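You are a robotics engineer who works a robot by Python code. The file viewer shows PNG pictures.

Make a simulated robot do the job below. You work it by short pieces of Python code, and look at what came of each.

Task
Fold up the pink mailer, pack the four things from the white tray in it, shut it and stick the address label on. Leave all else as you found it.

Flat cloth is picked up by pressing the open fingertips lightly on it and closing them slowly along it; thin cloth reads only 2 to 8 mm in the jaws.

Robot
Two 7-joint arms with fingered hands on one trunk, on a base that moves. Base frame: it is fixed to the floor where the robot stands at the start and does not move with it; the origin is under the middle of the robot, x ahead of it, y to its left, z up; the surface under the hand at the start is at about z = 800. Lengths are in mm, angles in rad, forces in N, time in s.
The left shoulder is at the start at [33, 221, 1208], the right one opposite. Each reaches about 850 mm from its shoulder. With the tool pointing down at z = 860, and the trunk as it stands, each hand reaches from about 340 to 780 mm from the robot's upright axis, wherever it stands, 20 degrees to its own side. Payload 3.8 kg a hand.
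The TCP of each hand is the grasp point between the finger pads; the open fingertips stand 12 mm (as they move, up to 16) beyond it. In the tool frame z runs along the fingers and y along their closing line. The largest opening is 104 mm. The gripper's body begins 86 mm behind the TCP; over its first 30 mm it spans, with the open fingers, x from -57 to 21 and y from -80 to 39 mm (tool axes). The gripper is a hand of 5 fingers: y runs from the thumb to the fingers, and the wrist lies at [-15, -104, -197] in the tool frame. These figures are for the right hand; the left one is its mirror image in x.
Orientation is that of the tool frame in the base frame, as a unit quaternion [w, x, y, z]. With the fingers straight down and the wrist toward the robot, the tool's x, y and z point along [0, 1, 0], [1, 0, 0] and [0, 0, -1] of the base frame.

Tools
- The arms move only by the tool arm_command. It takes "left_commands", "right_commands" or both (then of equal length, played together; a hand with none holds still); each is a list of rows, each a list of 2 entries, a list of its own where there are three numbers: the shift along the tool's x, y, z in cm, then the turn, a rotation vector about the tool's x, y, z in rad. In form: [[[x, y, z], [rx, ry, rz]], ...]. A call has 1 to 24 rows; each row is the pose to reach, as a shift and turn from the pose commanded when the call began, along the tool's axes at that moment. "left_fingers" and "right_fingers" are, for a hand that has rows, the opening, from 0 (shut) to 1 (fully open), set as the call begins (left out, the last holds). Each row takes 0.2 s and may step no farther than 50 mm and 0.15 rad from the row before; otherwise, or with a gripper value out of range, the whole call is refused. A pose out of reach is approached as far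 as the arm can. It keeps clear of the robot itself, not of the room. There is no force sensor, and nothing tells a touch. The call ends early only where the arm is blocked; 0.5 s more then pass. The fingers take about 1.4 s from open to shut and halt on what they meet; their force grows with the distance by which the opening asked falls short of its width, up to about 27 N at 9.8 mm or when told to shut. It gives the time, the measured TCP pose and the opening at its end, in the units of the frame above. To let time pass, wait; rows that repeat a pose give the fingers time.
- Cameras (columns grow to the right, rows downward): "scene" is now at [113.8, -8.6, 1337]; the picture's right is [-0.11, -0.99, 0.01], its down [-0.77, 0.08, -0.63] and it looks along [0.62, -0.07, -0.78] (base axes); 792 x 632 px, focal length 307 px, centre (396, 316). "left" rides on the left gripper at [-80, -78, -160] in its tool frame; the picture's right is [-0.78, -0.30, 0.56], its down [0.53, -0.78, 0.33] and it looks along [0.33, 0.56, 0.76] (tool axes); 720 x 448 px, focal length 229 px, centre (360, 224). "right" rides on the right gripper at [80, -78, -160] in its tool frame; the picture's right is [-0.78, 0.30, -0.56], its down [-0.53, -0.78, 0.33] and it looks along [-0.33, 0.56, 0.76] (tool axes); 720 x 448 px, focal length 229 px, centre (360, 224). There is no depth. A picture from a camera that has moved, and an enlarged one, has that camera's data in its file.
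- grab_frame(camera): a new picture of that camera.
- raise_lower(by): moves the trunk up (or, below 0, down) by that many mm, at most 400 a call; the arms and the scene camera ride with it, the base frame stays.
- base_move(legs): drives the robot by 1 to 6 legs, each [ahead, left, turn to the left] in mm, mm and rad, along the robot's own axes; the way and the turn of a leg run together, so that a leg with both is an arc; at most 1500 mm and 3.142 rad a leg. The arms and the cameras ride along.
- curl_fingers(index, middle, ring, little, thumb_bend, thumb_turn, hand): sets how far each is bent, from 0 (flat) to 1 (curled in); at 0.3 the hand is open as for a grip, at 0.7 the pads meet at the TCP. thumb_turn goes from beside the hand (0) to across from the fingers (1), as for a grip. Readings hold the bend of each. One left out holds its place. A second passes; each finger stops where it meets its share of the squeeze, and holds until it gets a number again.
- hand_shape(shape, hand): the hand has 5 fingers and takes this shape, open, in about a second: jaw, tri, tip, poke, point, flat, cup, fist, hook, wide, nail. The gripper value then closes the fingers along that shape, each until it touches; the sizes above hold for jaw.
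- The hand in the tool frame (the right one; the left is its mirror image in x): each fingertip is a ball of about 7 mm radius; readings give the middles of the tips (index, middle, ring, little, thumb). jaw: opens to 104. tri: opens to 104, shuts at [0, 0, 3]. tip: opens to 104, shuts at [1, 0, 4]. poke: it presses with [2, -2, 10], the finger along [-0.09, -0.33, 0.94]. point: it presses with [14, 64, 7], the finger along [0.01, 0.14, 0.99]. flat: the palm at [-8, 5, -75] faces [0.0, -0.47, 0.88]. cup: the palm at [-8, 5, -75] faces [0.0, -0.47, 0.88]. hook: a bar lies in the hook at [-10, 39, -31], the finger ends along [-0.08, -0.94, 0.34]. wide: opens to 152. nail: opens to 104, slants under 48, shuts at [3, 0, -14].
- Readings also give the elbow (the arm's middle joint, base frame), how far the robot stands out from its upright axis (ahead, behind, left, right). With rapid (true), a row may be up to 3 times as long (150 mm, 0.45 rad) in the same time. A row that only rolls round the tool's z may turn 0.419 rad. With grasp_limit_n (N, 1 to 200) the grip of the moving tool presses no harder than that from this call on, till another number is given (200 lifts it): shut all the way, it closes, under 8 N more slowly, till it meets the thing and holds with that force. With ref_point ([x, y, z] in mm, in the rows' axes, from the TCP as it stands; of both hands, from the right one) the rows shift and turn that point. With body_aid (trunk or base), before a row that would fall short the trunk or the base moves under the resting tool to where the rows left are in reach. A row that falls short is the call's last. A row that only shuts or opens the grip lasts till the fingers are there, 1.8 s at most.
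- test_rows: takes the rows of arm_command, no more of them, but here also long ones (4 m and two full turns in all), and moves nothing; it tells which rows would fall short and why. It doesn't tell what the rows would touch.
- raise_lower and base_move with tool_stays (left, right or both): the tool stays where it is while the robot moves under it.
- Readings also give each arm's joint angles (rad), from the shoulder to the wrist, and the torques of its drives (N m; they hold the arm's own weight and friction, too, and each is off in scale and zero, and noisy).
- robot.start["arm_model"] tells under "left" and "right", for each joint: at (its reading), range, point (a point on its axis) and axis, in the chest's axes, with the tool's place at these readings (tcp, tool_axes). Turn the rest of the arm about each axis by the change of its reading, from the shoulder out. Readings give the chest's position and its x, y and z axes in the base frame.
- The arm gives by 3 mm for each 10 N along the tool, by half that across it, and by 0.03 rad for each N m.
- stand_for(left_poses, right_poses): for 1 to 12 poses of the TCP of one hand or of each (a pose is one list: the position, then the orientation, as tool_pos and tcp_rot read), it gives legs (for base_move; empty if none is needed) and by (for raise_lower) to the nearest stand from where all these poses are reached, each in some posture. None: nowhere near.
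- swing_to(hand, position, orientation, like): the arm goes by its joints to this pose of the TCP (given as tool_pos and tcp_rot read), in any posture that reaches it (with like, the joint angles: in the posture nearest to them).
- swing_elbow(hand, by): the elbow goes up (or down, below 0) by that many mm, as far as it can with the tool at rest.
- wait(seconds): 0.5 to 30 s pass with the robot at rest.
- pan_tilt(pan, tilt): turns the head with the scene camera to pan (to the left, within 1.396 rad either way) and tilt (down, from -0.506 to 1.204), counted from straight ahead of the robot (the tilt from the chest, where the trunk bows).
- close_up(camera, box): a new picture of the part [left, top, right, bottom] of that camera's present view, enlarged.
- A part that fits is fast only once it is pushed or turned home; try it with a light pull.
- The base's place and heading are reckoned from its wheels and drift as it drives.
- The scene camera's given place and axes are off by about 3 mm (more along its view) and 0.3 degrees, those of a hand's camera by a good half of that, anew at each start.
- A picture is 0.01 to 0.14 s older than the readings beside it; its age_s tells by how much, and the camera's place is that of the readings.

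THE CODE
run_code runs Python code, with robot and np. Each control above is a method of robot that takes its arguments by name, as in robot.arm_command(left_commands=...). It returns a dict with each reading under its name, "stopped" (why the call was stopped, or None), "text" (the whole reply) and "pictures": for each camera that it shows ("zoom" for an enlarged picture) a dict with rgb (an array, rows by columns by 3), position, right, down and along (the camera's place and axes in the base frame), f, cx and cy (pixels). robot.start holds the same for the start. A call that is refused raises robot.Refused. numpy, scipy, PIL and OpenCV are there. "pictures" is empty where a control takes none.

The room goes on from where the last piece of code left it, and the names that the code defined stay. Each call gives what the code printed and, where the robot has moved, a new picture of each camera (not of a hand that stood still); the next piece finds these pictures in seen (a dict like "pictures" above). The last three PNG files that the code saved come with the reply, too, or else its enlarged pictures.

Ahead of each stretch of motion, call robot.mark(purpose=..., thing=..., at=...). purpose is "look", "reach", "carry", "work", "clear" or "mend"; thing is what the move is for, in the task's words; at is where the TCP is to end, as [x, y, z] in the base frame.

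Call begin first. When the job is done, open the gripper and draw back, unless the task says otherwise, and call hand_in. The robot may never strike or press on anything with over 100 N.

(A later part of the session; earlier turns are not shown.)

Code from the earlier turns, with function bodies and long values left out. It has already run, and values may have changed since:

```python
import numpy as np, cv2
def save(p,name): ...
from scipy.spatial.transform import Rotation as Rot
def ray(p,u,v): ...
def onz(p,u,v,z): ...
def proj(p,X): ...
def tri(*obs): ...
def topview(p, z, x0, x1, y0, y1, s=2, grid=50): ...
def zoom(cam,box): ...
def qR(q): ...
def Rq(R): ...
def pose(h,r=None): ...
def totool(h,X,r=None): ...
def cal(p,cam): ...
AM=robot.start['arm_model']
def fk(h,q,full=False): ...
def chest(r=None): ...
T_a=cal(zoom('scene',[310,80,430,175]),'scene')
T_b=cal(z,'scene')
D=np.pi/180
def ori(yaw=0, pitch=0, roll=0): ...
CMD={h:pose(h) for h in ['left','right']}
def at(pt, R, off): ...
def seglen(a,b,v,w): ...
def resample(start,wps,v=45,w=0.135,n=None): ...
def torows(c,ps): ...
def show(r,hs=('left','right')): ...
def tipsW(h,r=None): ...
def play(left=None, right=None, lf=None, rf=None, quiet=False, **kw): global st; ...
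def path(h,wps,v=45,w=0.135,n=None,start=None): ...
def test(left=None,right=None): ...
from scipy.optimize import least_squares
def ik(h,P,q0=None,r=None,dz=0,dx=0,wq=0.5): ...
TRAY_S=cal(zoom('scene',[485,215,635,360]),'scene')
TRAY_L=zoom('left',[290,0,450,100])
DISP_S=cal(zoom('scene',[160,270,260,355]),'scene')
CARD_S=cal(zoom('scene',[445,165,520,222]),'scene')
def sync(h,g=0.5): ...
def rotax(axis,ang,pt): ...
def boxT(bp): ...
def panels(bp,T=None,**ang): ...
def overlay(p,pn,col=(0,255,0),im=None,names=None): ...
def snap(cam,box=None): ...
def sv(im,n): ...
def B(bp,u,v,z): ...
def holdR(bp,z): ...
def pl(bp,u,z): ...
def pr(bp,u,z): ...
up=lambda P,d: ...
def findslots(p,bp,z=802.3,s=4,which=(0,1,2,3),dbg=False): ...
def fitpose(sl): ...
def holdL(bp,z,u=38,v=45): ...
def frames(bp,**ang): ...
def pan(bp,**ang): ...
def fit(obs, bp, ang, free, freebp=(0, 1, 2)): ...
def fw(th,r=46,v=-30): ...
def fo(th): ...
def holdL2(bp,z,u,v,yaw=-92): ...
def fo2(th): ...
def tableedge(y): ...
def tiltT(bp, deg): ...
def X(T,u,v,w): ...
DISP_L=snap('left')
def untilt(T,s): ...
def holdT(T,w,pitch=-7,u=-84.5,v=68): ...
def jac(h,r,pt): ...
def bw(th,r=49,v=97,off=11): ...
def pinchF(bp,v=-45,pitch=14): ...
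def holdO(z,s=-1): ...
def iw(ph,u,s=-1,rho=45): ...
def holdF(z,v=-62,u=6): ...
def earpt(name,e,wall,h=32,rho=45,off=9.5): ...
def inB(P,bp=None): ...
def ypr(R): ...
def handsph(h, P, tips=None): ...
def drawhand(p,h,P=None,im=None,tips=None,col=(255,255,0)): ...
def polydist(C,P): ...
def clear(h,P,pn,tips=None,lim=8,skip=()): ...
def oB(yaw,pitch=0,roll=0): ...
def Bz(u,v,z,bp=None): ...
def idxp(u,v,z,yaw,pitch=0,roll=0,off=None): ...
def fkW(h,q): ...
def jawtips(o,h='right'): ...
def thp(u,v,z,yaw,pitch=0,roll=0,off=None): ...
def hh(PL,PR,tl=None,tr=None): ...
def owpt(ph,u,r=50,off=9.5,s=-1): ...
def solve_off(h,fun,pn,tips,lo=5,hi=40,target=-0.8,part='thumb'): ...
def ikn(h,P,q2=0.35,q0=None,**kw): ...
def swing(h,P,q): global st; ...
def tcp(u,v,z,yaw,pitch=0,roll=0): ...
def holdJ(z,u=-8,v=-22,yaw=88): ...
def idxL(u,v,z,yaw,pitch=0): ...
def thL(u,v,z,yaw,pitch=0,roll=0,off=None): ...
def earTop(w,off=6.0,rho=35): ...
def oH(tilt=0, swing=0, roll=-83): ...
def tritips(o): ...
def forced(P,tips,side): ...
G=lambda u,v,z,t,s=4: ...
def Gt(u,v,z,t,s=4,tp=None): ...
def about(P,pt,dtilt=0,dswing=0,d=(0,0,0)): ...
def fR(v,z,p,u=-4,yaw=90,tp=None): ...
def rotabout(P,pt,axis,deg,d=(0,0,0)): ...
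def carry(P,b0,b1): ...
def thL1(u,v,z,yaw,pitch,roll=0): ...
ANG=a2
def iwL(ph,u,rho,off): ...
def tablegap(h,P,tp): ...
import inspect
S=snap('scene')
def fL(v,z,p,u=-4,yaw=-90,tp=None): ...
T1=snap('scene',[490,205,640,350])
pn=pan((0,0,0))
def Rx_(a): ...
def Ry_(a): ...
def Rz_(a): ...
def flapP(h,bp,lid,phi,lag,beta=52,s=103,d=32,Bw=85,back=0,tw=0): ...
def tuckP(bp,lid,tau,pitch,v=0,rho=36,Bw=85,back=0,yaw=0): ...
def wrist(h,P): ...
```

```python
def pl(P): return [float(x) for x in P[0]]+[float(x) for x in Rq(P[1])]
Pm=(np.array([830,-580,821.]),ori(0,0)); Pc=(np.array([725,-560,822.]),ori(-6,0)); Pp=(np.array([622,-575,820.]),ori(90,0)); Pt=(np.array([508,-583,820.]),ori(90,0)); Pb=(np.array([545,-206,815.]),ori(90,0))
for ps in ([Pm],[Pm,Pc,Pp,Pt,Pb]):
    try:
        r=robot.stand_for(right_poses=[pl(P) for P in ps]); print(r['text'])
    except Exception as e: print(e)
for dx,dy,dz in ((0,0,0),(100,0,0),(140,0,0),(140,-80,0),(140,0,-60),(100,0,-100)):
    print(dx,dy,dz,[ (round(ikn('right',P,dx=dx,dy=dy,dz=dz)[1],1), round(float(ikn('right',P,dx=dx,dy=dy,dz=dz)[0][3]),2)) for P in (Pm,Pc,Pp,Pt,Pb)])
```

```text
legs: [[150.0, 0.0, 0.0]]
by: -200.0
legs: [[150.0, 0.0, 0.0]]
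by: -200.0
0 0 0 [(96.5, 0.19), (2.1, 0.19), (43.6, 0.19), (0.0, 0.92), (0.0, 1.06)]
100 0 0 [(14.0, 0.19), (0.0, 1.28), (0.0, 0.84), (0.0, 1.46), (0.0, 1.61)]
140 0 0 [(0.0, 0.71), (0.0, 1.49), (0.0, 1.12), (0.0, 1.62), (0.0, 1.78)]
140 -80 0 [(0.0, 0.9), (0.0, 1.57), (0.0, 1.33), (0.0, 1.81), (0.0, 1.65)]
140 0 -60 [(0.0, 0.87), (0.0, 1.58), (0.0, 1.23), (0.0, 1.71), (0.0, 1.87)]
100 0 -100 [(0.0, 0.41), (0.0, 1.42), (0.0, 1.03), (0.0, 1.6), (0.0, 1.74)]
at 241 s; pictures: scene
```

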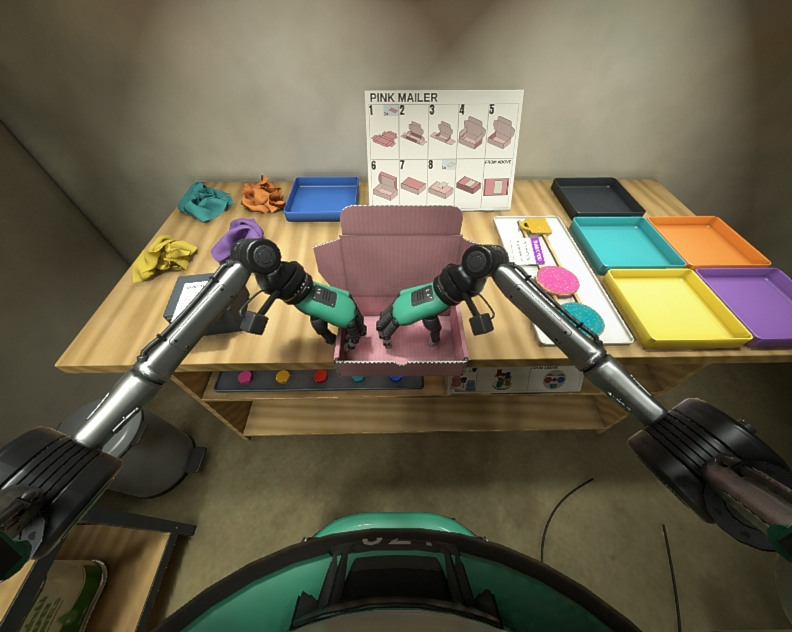

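```python
for dx,bx in ((0,545),(140,680)):
    for yaw in (0,-20,-35):
        for pitch in (60,75,88):
            P=(np.array([468,173,870.]),ori(9.5+yaw,pitch)); q,e,pts=ikn('left',P,dx=dx)
            P2=(np.array([bx-42,-226,868.]),ori(yaw,min(pitch,60))); q2,e2,pts2=ikn('left',P2,dx=dx)
            print(dx,yaw,pitch,'take',q.round(2),round(e,1),'wrist',wrist('left',P).round(0),'elbow',pts[3].round(0),'| place',q2.round(2),round(e2,1))
sv(DISP_S['rgb'],'a.png'); sv(DISP_L['rgb'],'b.png'); sv(CARD_S['rgb'],'c.png')
```

```text
0 0 60 take [-0.43  0.35  0.19  1.94 -2.24 -0.27  2.64] 0.0 wrist [246. 151. 878.] elbow [-77. 127. 942.] | place [ 0.58  0.35 -1.37  1.66 -1.19 -1.3   1.74] 0.0
0 0 75 take [-0.36  0.35  0.11  1.72 -2.59 -0.66  2.96] 0.0 wrist [251. 152. 821.] elbow [-57. 125. 934.] | place [ 0.58  0.35 -1.37  1.66 -1.19 -1.3   1.74] 0.0
0 0 88 take [-0.23  0.39 -0.    1.48 -2.61 -1.02  3.  ] 0.0 wrist [268. 155. 773.] elbow [-23. 133. 927.] | place [ 0.58  0.35 -1.37  1.66 -1.19 -1.3   1.74] 0.0
0 -20 60 take [-0.36  0.35  0.37  1.79  2.48 -0.5  -2.01] 0.0 wrist [252. 228. 878.] elbow [-58. 131. 936.] | place [ 0.15  0.35 -0.82  1.77 -1.59 -0.5   1.85] 0.0
0 -20 75 take [-0.27  0.3   0.33  1.58  2.86 -0.8  -2.42] 0.0 wrist [257. 227. 821.] elbow [-36. 118. 924.] | place [ 0.15  0.35 -0.82  1.77 -1.59 -0.5   1.85] 0.0
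0 -20 88 take [-0.11  0.2   0.38  1.34  2.86 -1.12 -2.49] 0.0 wrist [274. 224. 773.] elbow [  5.  91. 909.] | place [ 0.15  0.35 -0.82  1.77 -1.59 -0.5   1.85] 0.0
0 -35 60 take [-0.2   0.35  0.48  1.61  2.22 -0.9  -1.75] 0.0 wrist [274. 282. 878.] elbow [-17. 134. 926.] | place [ 0.11  0.36 -0.64  1.75 -2.54 -0.16  2.84] 0.0
0 -35 75 take [-0.13  0.35  0.41  1.39  2.59 -1.08 -2.09] 0.0 wrist [278. 280. 821.] elbow [  2. 132. 922.] | place [ 0.11  0.36 -0.64  1.75 -2.54 -0.16  2.84] 0.0
0 -35 88 take [-0.01  0.35  0.33  1.15  2.8  -1.32 -2.28] 0.0 wrist [293. 273. 773.] elbow [ 36. 130. 919.] | place [ 0.11  0.36 -0.64  1.75 -2.54 -0.16  2.84] 0.0
140 0 60 take [-0.95  0.35  0.28  2.16 -2.42 -0.54  2.9 ] 0.0 wrist [246. 151. 878.] elbow [ -45.  129. 1031.] | place [ 0.55  0.35 -1.36  1.68 -1.21 -1.29  1.73] 0.0
140 0 75 take [-0.82  0.36  0.18  1.94 -2.57 -0.9   3.  ] 0.0 wrist [251. 152. 821.] elbow [ -22.  129. 1003.] | place [ 0.55  0.35 -1.36  1.68 -1.21 -1.29  1.73] 0.0
140 0 88 take [-0.67  0.42  0.07  1.72 -2.58 -1.22  3.  ] 0.0 wrist [268. 155. 773.] elbow [ 12. 141. 980.] | place [ 0.55  0.35 -1.36  1.68 -1.21 -1.29  1.73] 0.0
140 -20 60 take [-0.84  0.29  0.5   2.01  2.86 -0.67 -2.32] 0.0 wrist [252. 228. 878.] elbow [ -31.  118. 1007.] | place [ 0.14  0.35 -0.82  1.78 -1.6  -0.5   1.84] 0.0
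140 -20 75 take [-0.65  0.15  0.5   1.8   2.86 -0.99 -2.39] 0.0 wrist [257. 227. 821.] elbow [  0.  79. 964.] | place [ 0.14  0.35 -0.82  1.78 -1.6  -0.5   1.84] 0.0
140 -20 88 take [-0.47  0.07  0.53  1.59  2.86 -1.27 -2.41] 0.0 wrist [274. 224. 773.] elbow [ 41.  56. 934.] | place [ 0.14  0.35 -0.82  1.78 -1.6  -0.5   1.84] 0.0
140 -35 60 take [-0.71  0.35  0.59  1.86  2.59 -0.95 -2.  ] 0.0 wrist [274. 282. 878.] elbow [ -1. 136. 987.] | place [ 0.1   0.36 -0.63  1.76 -2.55 -0.15  2.83] 0.0
140 -35 75 take [-0.6   0.35  0.49  1.65  2.84 -1.18 -2.23] 0.0 wrist [278. 280. 821.] elbow [ 23. 134. 968.] | place [ 0.1   0.36 -0.63  1.76 -2.55 -0.15  2.83] 0.0
140 -35 88 take [-0.43  0.26  0.49  1.45  2.86 -1.42 -2.26] 0.0 wrist [293. 273. 773.] elbow [ 60. 110. 937.] | place [ 0.1   0.36 -0.63  1.76 -2.55 -0.15  2.83] 0.0
at 241 s; pictures: a.png, b.png, c.png
```

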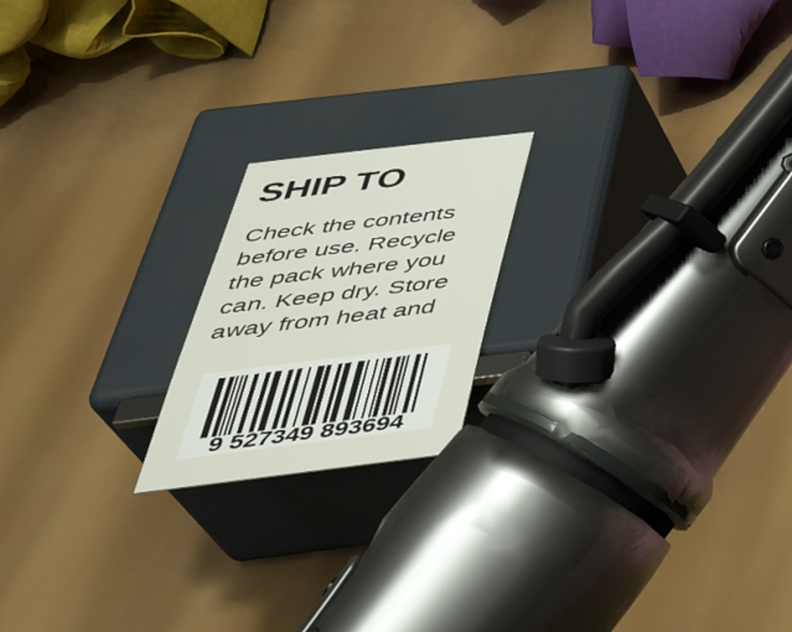

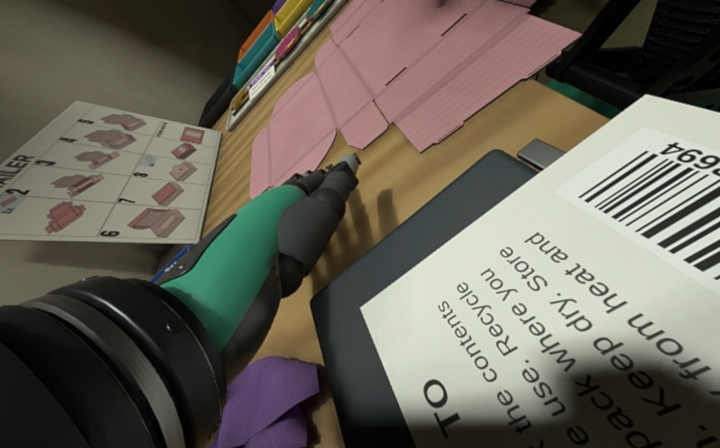

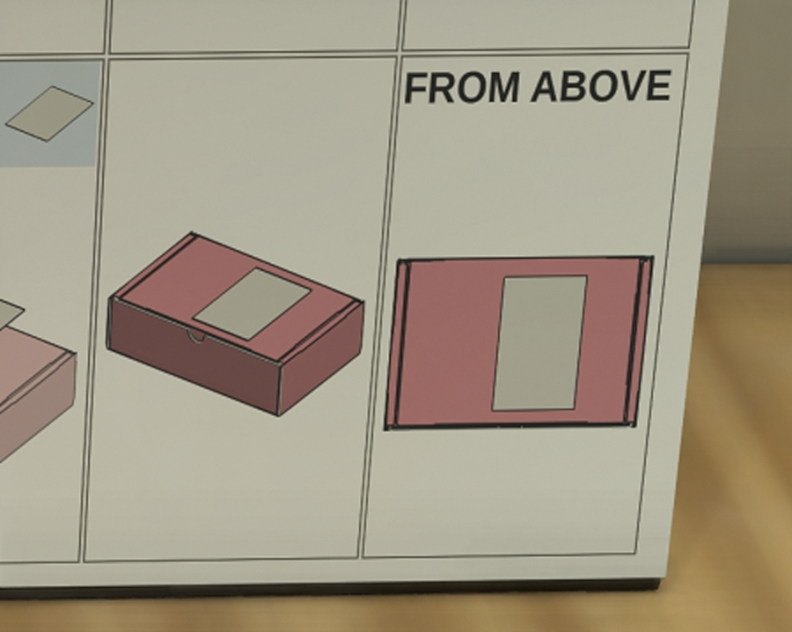

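```python
PL0=CMD['left']
PL1=(PL0[0]+np.array([86,4,1.2]),PL0[1])
R0=CMD['right']
PRw=(np.array([372,-575,905.]),ori(90,0))
pR=[up(R0,14),up(R0,50),up(R0,88)]+path('right',[(R0[0]+[-15,-60,105],R0[1]),PRw],v=45,start=up(R0,88))
pL=[PL0,PL0,PL0,up(PL0,1.2)]+path('left',[PL1],n=len(pR)-4,start=up(PL0,1.2))
print(len(pR),len(pL)); q,e,pts=ik('right',PRw); print(q.round(2),e,pts[3]); q,e,pts=ik('left',PL1); print(q.round(2),e)
robot.mark(purpose='carry',thing='pink mailer: slide it fully onto the table',at=[float(x) for x in PL1[0]])
r=play(pL,pR)
Z=snap('scene',[280,190,520,380]); sv(Z['rgb'],'a.png')
```

```text
11 11
[ 0.14  0.85  0.26  1.74  1.55 -1.87 -1.38] 0.0022535192035637564 [  73.61805754 -645.63326014 1006.85322871]
[ 0.8   0.37 -0.57  1.27  1.16 -1.51 -1.14] 0.001342364165568476
t 243.2 stopped None
left pos [529.9 -88.3 827.3] err [ 0.5 -0.9  0.7] roterr [ 0.  -0.  -0.2] w 11.8 q [0.799, 0.379, -0.576, 1.288, 1.168, -1.51, -1.14] elbow [234.3, 109.6, 994.4]
right pos [ 371.  -575.7  906.7] err [-1.  -0.7  1.7] roterr [ 0.3 -0.2 -0.1] w 73.4 q [0.017, 1.129, 0.155, 1.756, 1.796, -1.616, -1.403] elbow [58.4, -686.4, 1069.8]
at 243 s; pictures: scene, right, left, a.png
```

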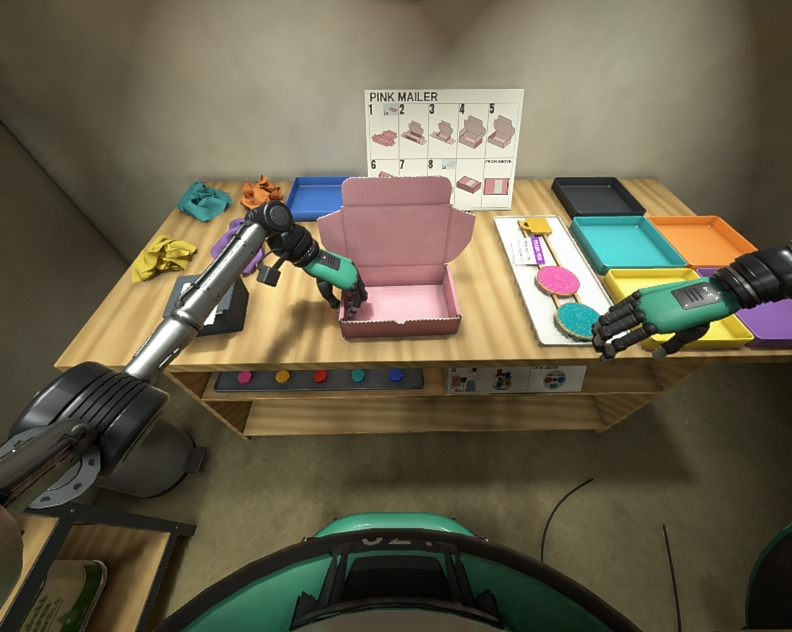

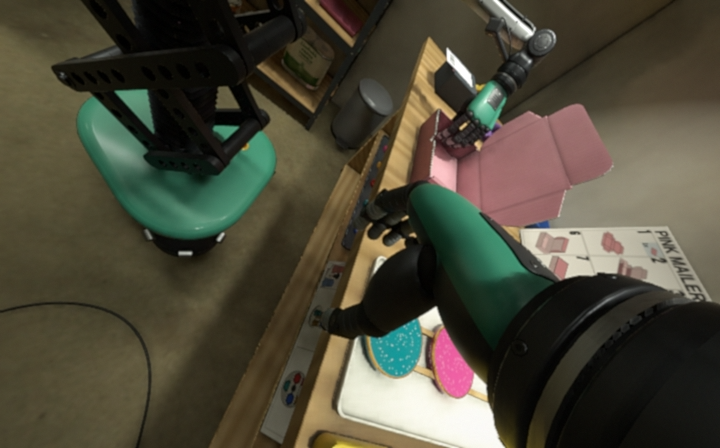

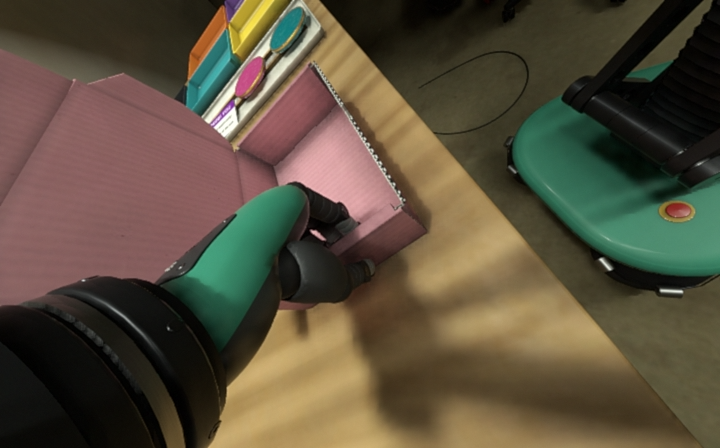

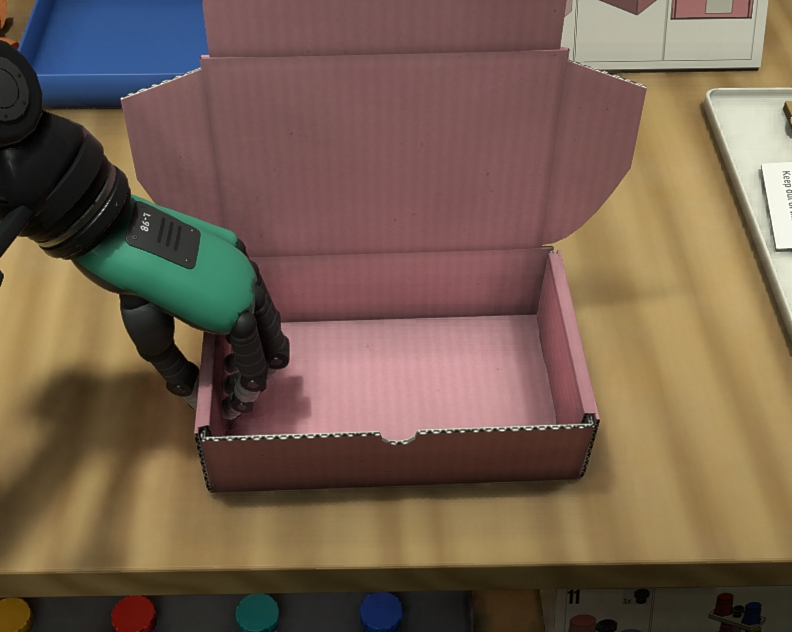

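```python
ANG.update(oL=90,tL=90,iL=90,eFL=90,eBL=90,B=85,F=86)
obs=[(Z,212,491,'floor',-72,114,-1),(Z,582,478,'floor',-72,-114,-1),(Z,204,437,'F',-131,112.5),(Z,594,425,'F',-131,-112.5),(Z,537,315,'floor',70,-108,1),(Z,568,48,'lid',268,-104.5),(Z,202,56,'lid',268,104.5),(Z,122,99,'dL',245,154.5),(Z,646,88,'dR',245,-154.5)]
b,a=fit(obs,(548,-208,0,802.3,0,0),ANG,['lid','F'],freebp=(0,1,2,3,4))
```

```text
bp [ 5.518e+02 -2.084e+02  2.800e+00  8.001e+02  3.000e-01  0.000e+00] {'lid': -1.5, 'F': 85.1} res [1.  2.1 1.  0.5 0.8 0.8 1.2 1.  1.9]
at 243 s; pictures: none, as the robot has not moved
```

```python
robot.mark(purpose='clear',thing='pink mailer: left wall',at=[float(x) for x in up(PL1,85)[0]])
r=play([PL1],lf=0.4)
Z=snap('scene',[320,250,480,350]); sv(Z['rgb'],'a.png')
Z2=snap('right',[400,90,500,190]); sv(Z2['rgb'],'b.png')
```

```text
t 244.9 stopped None
left pos [530.1 -88.1 827. ] err [ 0.7 -0.7  0.4] roterr [ 0.  -0.1 -0.1] w 43.6 q [0.798, 0.379, -0.576, 1.292, 1.166, -1.508, -1.138] elbow [234.3, 109.6, 994.4]
at 245 s; pictures: scene, left, a.png, b.png
```

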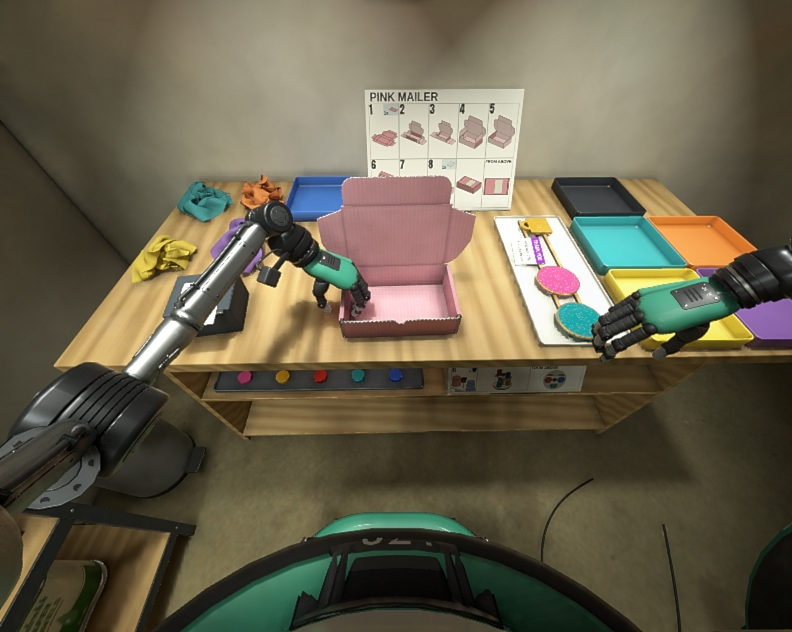

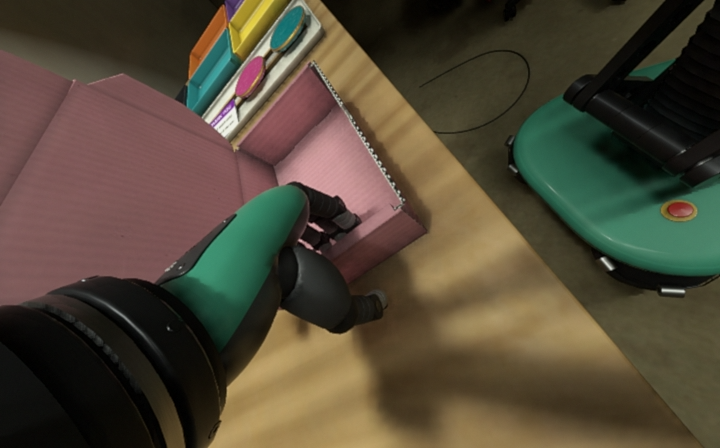

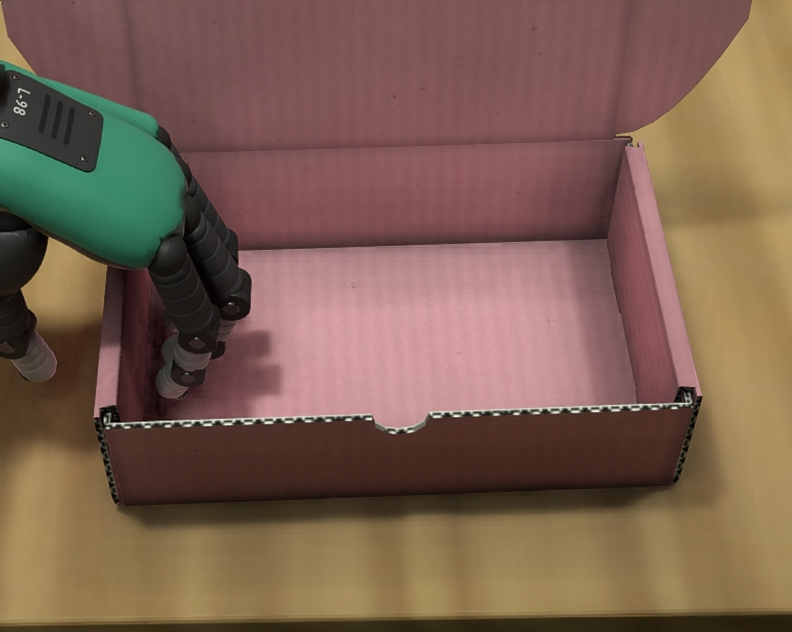

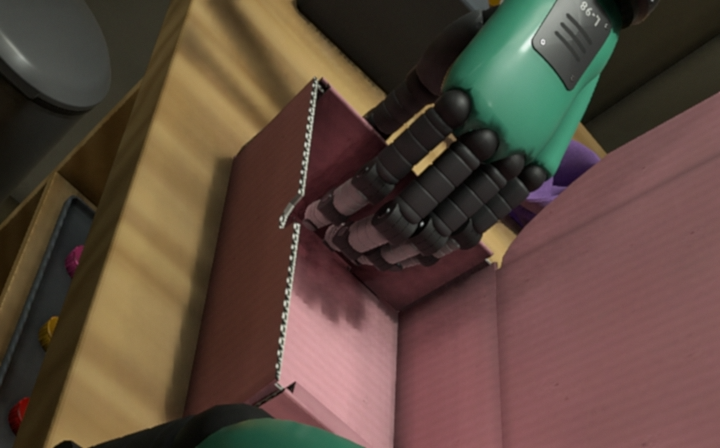

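```python
PLw=(np.array([400,-5,925.]),ori(-88,0))
pL=path('left',[up(PL1,62),(PL1[0]+[-25,15,88],PL1[1]),PLw],v=42)
robot.mark(purpose='clear',thing='pink mailer',at=[float(x) for x in PLw[0]])
r=play(pL)
Z=snap('scene',[320,250,480,350]); sv(Z['rgb'],'a.png')
Z2=snap('right',[400,90,500,190]); sv(Z2['rgb'],'b.png')
T0=snap('scene',[490,205,640,350]); TR0=snap('right',[330,250,530,440]); sv(TR0['rgb'],'c.png')
```

```text
t 246.6 stopped None
left pos [398.2  -5.3 925.4] err [-1.8 -0.3  0.4] roterr [ 0.  -0.6 -0.1] w 42.8 q [0.394, 0.766, -0.192, 2.005, 1.452, -1.648, -0.911] elbow [130.5, 221.4, 994.4]
at 247 s; pictures: scene, left, a.png, b.png, c.png
```

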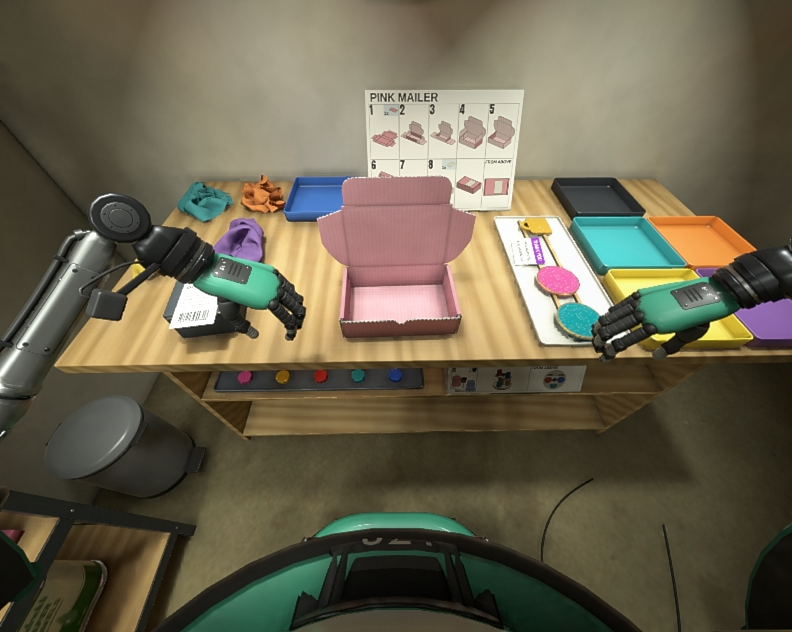

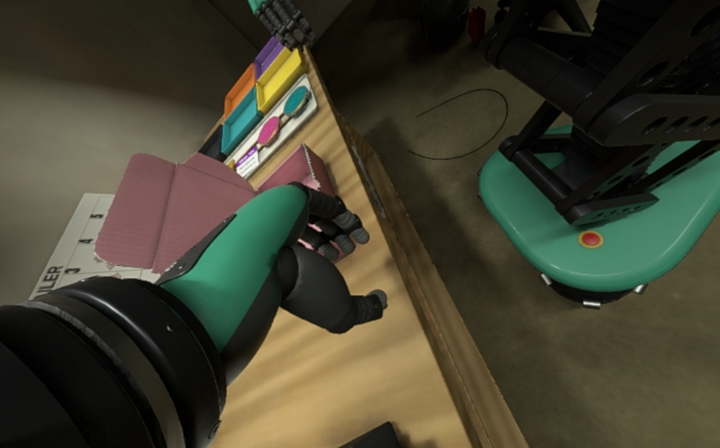

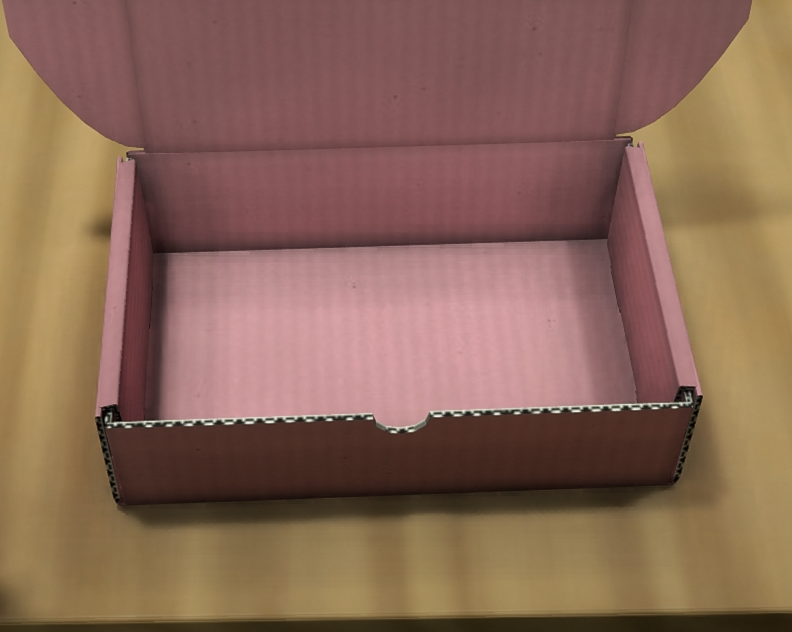

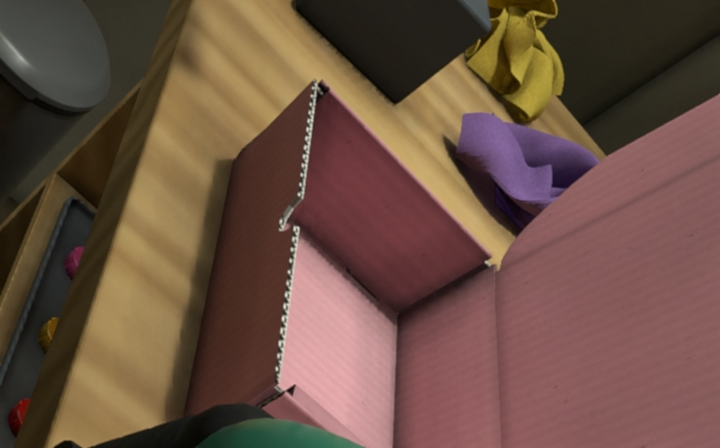

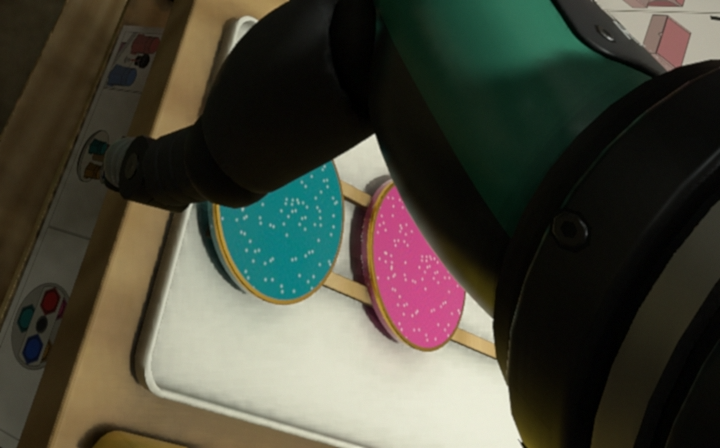

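```python
obs=[(Z,120,504,'floor',-72,114,-1),(Z,674,484,'floor',-72,-114,-1),(Z,107,426,'F',-131,112.5),(Z,692,405,'F',-131,-112.5),(Z,608,240,'floor',70,-108,1),(Z,155,254,'floor',70,108,1),(Z2,398,314,'floor',70,108,1),(Z2,315,83,'F',-131,112.5),(Z2,278,386,'F',-131,-112.5),(Z2,497,268,'B',131,110)]
b,a=fit(obs,(551,-208,2.8,802.3,0,0),ANG,['B','F'],freebp=(0,1,2,3))
BP=tuple(b[:3]); 
for px in [(155,254),(150,330),(145,418),(608,240),(622,325),(635,400)]: print(px,inB(onz(Z,*px,b[3]+1.4)).round(1))
Z3=snap('right',[425,115,465,155]); sv(Z3['rgb'],'a.png')
def mask(p,kind):
    hsv=cv2.cvtColor(p['rgb'],cv2.COLOR_RGB2HSV); H,S_,V=[hsv[...,i].astype(int) for i in range(3)]
    return {'teal':(H>80)&(H<100)&(S_>120)&(V>50),'pink':(H>150)&(H<175)&(S_>100)&(V>70)}[kind].astype(np.uint8)
sv(np.hstack([topview(T0,821,440,690,-660,-500,s=3),topview(TR0,821,440,690,-660,-500,s=3)]),'b.png')
```

```text
bp [ 551.5 -208.7    2.7  800.7    0.     0. ] {'B': 83.8, 'F': 84.4} res [1.6 1.1 0.3 0.9 1.1 1.4 3.5 0.8 1.3 0.7]
(155, 254) [[ 68.9 106.6  -0.2]]
(150, 330) [[ 21.6 106.9  -0.2]]
(145, 418) [[-28.4 106.8  -0.2]]
(608, 240) [[  68.1 -107.4   -0.2]]
(622, 325) [[  14.8 -106.    -0.2]]
(635, 400) [[ -28.3 -105.1   -0.2]]
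at 247 s; pictures: a.png, b.png
```

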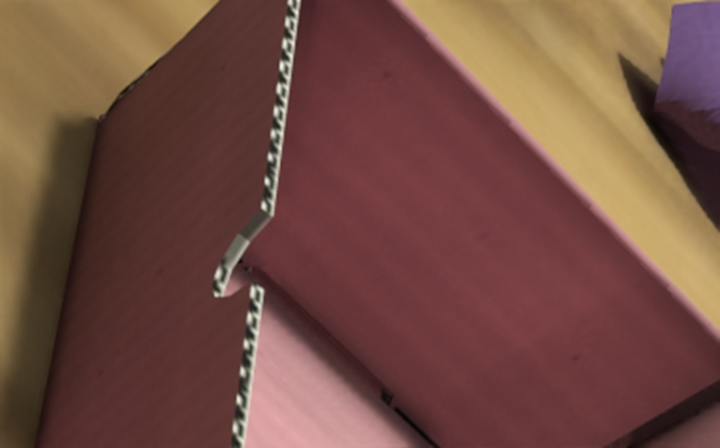

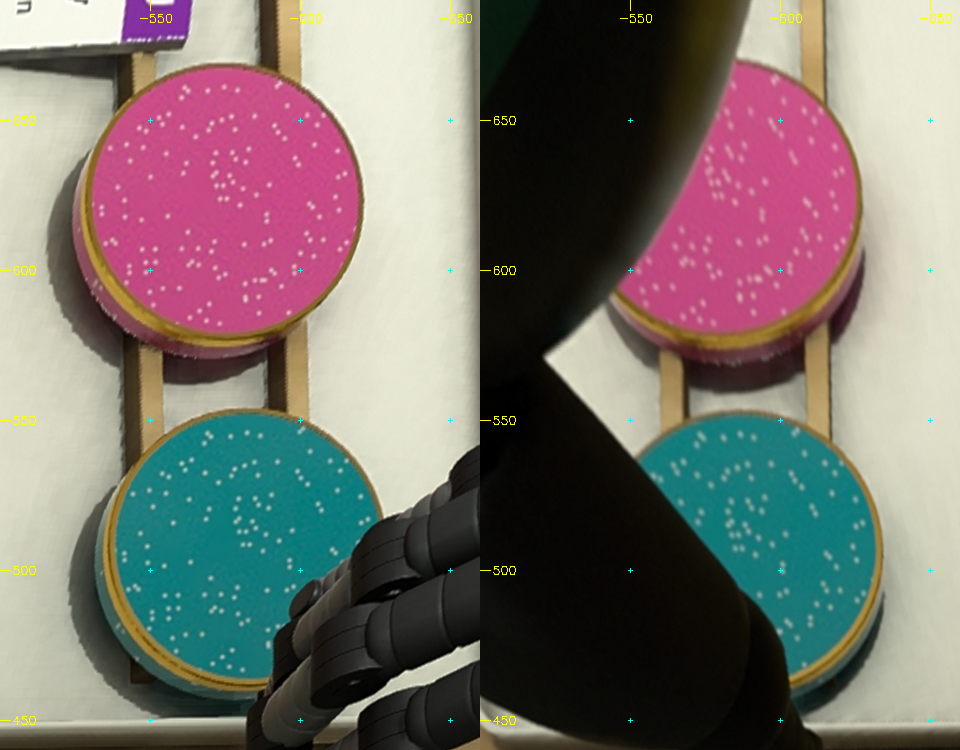

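```python
robot.mark(purpose='reach',thing='teal coaster in the white tray',at=[510,-580,905])
r=robot.base_move(legs=[[140,0,0]]); st=r
print(r['stopped'],r['robot x, y, heading'],r['chest position'])
for h in ('left','right'): CMD[h]=pose(h)
show(r)
T0=snap('scene',[520,260,760,460]); sv(T0['rgb'],'a.png')
TR0=snap('right',[230,150,530,400]); sv(TR0['rgb'],'b.png')
```

```text
None [142.3, -203.2, -0.001] [142.5, -199.0, 1195.9]
t 248.7 stopped None
left pos [543.6  -5.3 924. ] err [0. 0. 0.] roterr [0. 0. 0.] w 42.8 q [0.4, 0.764, -0.197, 2.0, 1.452, -1.651, -0.909] elbow [274.9, 219.4, 998.0]
right pos [ 515.2 -576.1  905.4] err [0. 0. 0.] roterr [0. 0. 0.] w 73.4 q [0.021, 1.129, 0.15, 1.756, 1.792, -1.616, -1.4] elbow [198.5, -687.1, 1067.9]
at 249 s; pictures: scene, right, left, a.png, b.png
```

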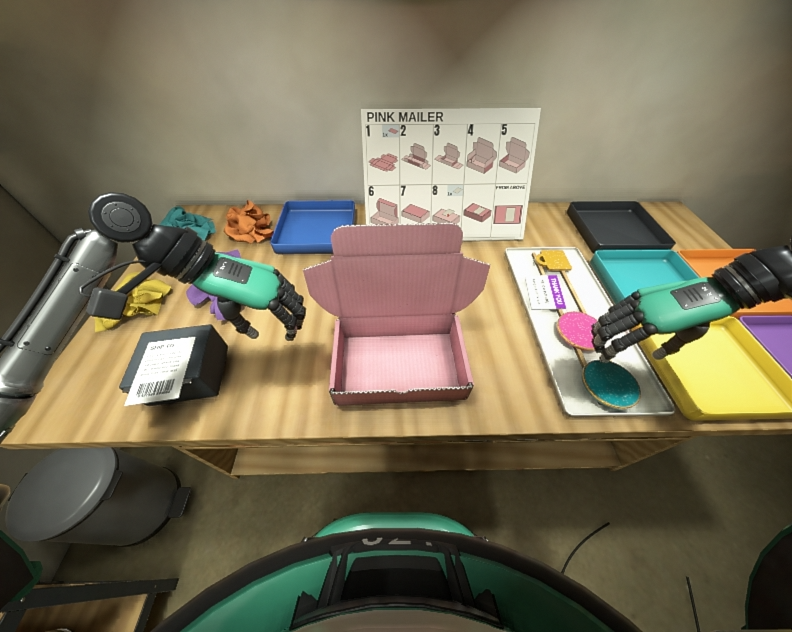

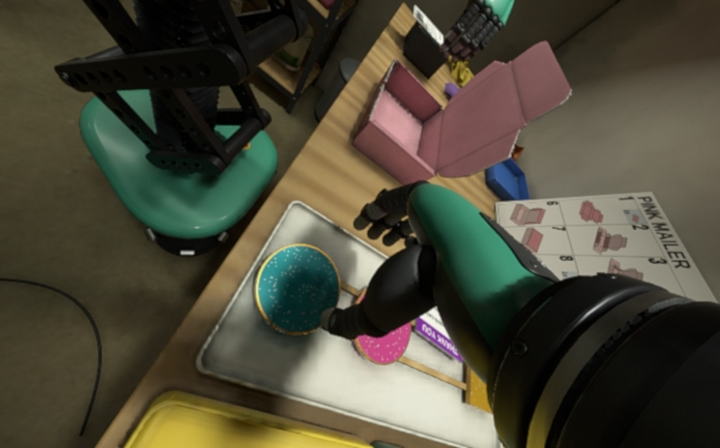

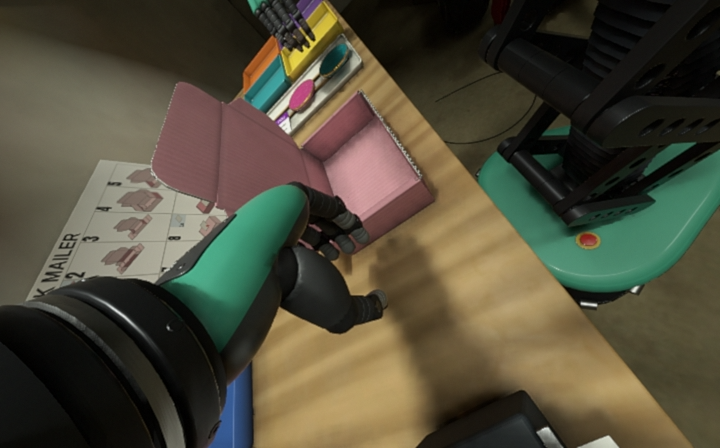

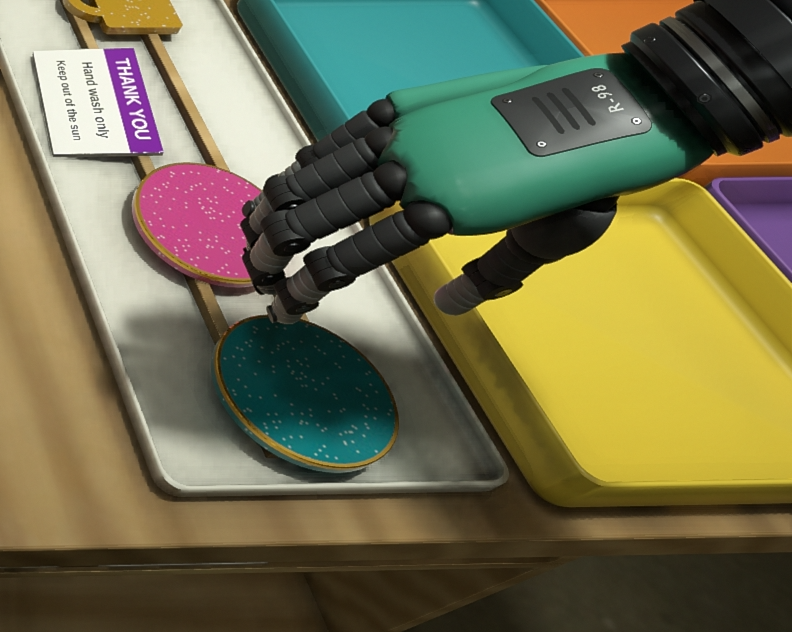

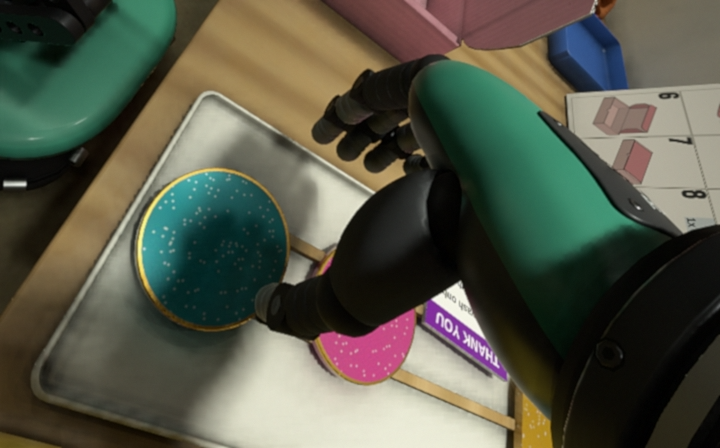

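```python
def rimpts(p,kind,c0,z0=819,r0=45):
    # pixels of the coloured top's border next to the gold rim
    hsv=cv2.cvtColor(cv2.GaussianBlur(p['rgb'],(0,0),0.7),cv2.COLOR_RGB2HSV); H,S_,V=[hsv[...,i].astype(int) for i in range(3)]
    gold=(H>12)&(H<32)&(S_>120)&(V>45)
    m=({'teal':(H>75)&(H<105)&(S_>90)&(V>15),'pink':(H>150)&(H<176)&(S_>80)&(V>50)}[kind])
    out=[]
    for a in np.arange(0,360,4):
        rr=np.arange(r0-9,r0+9,0.1); P=np.stack([c0[0]+rr*np.cos(a*D),c0[1]+rr*np.sin(a*D),np.full_like(rr,z0)],1); uv=proj(p,P)
        ij=np.floor(uv).astype(int)
        if ij.min()<0 or ij[:,0].max()>=H.shape[1] or ij[:,1].max()>=H.shape[0]: continue
        g=gold[ij[:,1],ij[:,0]]; t=m[ij[:,1],ij[:,0]]
        if not g.any(): continue
        k=g.argmax()
        if k<10 or not t[:k].any(): continue
        j=np.where(t[:k])[0].max()
        if k-j>15: continue
        out.append(uv[(k+j)//2])
    return np.array(out)
def fitdisc(pics,kind,c0,zfix=None):
    pts=[rimpts(p,kind,c0) for p in pics]
    def f(x):
        res=[]
        for p,U in zip(pics,pts):
            for u,v in U: res.append(np.hypot(*(onz(p,u,v,x[2] if zfix is None else zfix)[:2]-x[:2]))-x[3])
        return np.array(res+[0.001*(x[2]-819)])
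    s=least_squares(f,[c0[0],c0[1],819,44],loss='soft_l1',f_scale=0.5); print(kind,[len(u) for u in pts],s.x.round(1),np.std(s.fun).round(2)); return s.x
ct=fitdisc([T0,TR0],'teal',(508,-584)); cp=fitdisc([T0,TR0],'pink',(622,-577))
for p in (T0,TR0): fitdisc([p],'teal',(508,-584),zfix=819); fitdisc([p],'pink',(622,-577),zfix=819)
Z=snap('scene',[290,215,510,415]); sv(overlay(Z,pan(BP,**ANG)),'a.png')
ZL=snap('left',[270,70,470,270]); sv(overlay(ZL,pan(BP,**ANG)),'b.png')
T2=snap('scene',[500,235,620,335]); sv(T2['rgb'],'c.png')
```

```text
teal [58, 28] [ 510.8 -584.7  819.6   44.7] 1.42
pink [39, 24] [ 627.8 -578.3  818.1   44.8] 1.06
teal [58] [ 511.3 -585.1  819.    44.8] 0.17
pink [39] [ 627.5 -577.6  819.    44.7] 0.13
teal [28] [ 505.4 -584.6  819.    45.2] 0.18
pink [24] [ 624.3 -577.7  819.    45.6] 0.11
at 249 s; pictures: a.png, b.png, c.png
```

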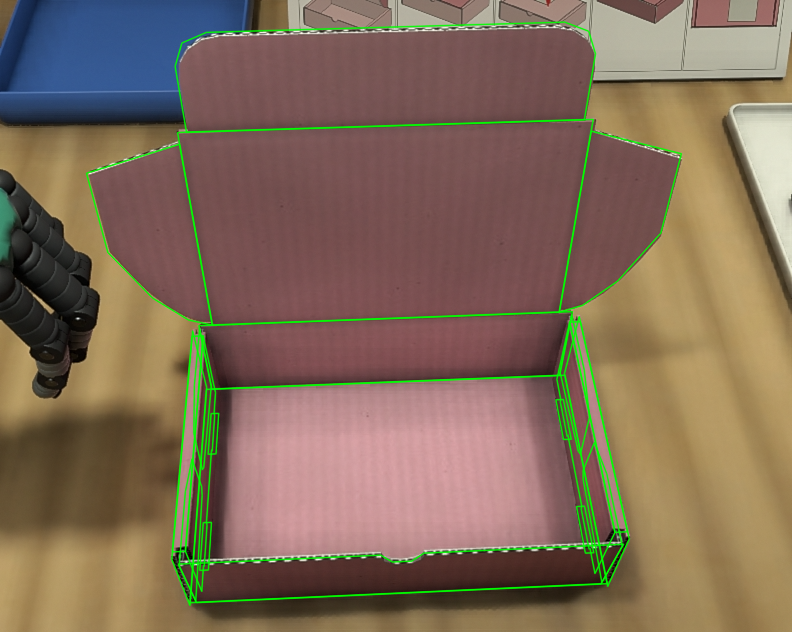

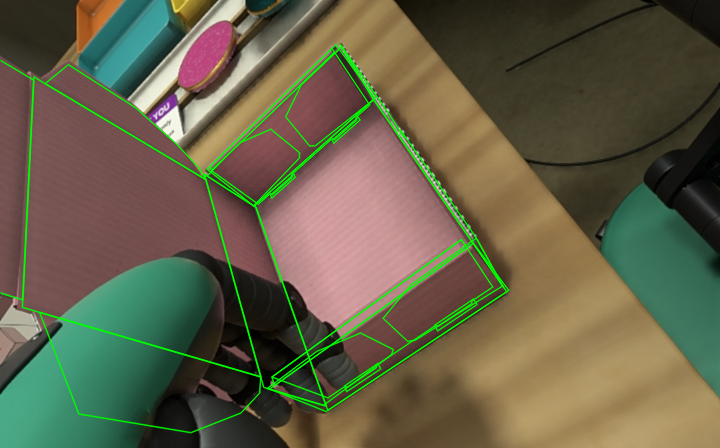

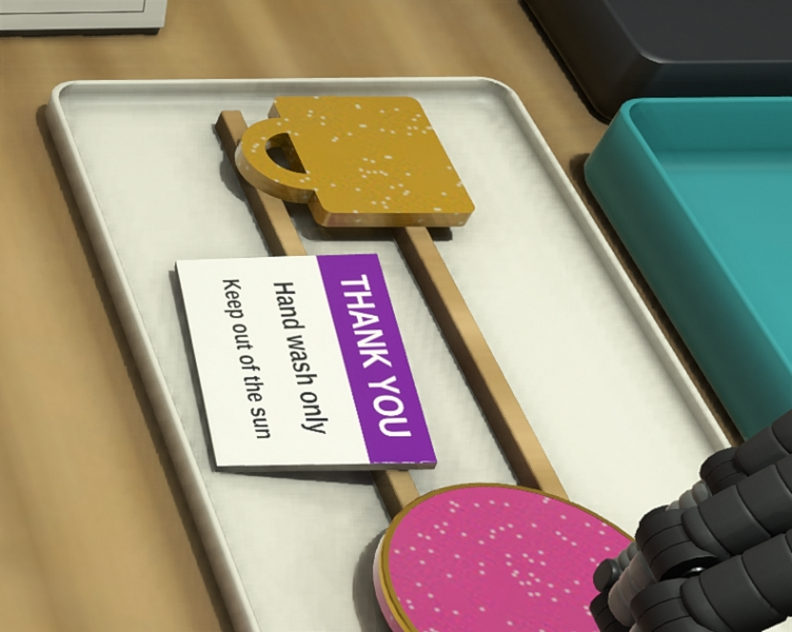

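```python
def tipov(p,h,im=None):
    im=np.ascontiguousarray(p['rgb'].copy()) if im is None else im
    for c in tipsW(h):
        d=(c-p['position'])@p['along']
        if d<30: continue
        uv=proj(p,c); cv2.circle(im,(int(round((uv[0]-.5)*8)),int(round((uv[1]-.5)*8))),int(7*p['f']/d*8),(0,255,0),1,cv2.LINE_AA,3)
    return im
Za=snap('scene',[575,305,695,385]); sv(tipov(Za,'right'),'a.png')
Zb=snap('right',[290,180,430,350]); sv(tipov(Zb,'right'),'b.png')
print(Za['position'],Zb['position'],pose('right'),st['right_tool_pos'])
```

```text
[ 265.8 -200.9 1319.8] [ 434.5 -652.6 1066.3] (array([ 515.2, -576.1,  905.4]), array([[-0.99998   ,  0.00600392, -0.00198797],
       [ 0.00599592,  0.999974  ,  0.00400594],
       [ 0.00201197,  0.00399394, -0.99999   ]])) [515.2, -576.1, 905.4]
at 249 s; pictures: a.png, b.png
```

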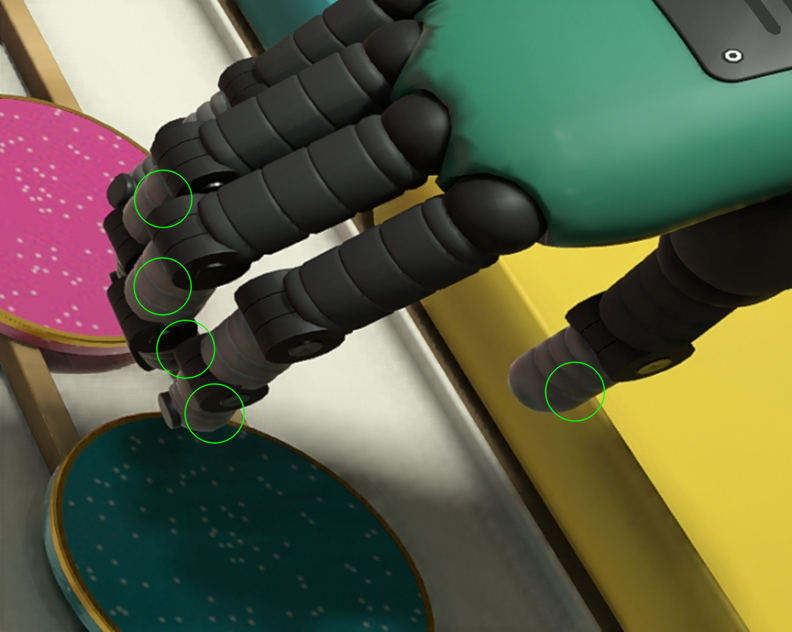

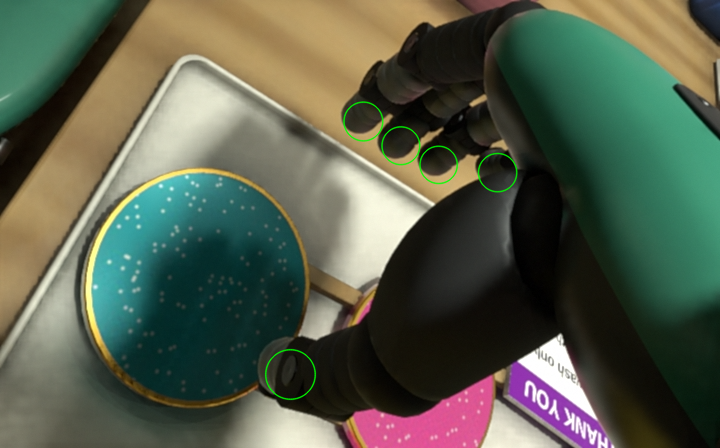

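```python
CMD['right']=(np.array([516.0,-575.4,903.9]),ori(89.9,0)); CMD['left']=(np.array([545.0,-5.0,923.7]),ori(-88.05,0))
robot.mark(purpose='reach',thing='teal coaster',at=[502,-586,819])
r=robot.hand_shape(shape='wide',hand='right'); st=r; print(r['right_fingertips'],r['right_gripper_width'])
Pg=(np.array([501.5,-586,819.]),ori(90,0))
r=play(right=path('right',[up(Pg,50),up(Pg,24)],n=3),rf=0.78)
print(r['right_fingertips'])
Zb=snap('right',[250,150,450,390]); sv(tipov(Zb,'right'),'b.png')
fitdisc([Zb],'teal',(506,-586),zfix=819); fitdisc([Zb,TR0],'teal',(506,-586))
```

```text
[[5.6, 82.2, -14.0], [-10.8, 80.4, -10.9], [-27.5, 81.7, -15.2], [-44.7, 73.9, -34.4], [-0.7, -81.7, -14.3]] 150.3
t 250.7 stopped None
right pos [ 499.8 -586.5  843.8] err [-1.7 -0.5  0.8] roterr [ 0.2 -0.  -0.3] w 120.7 q [-0.082, 1.063, 0.15, 1.702, 1.717, -1.555, -1.524] elbow [186.3, -679.0, 1051.2]
[[5.2, 65.4, -0.1], [-11.2, 66.4, -0.6], [-26.9, 67.1, -3.7], [-42.6, 63.9, -24.1], [-0.1, -69.9, -2.7]]
teal [45] [ 508.2 -585.9  819.    45.9] 0.19
teal [45, 28] [ 507.6 -584.9  817.4   45.2] 0.72
at 251 s; pictures: scene, right, b.png
```

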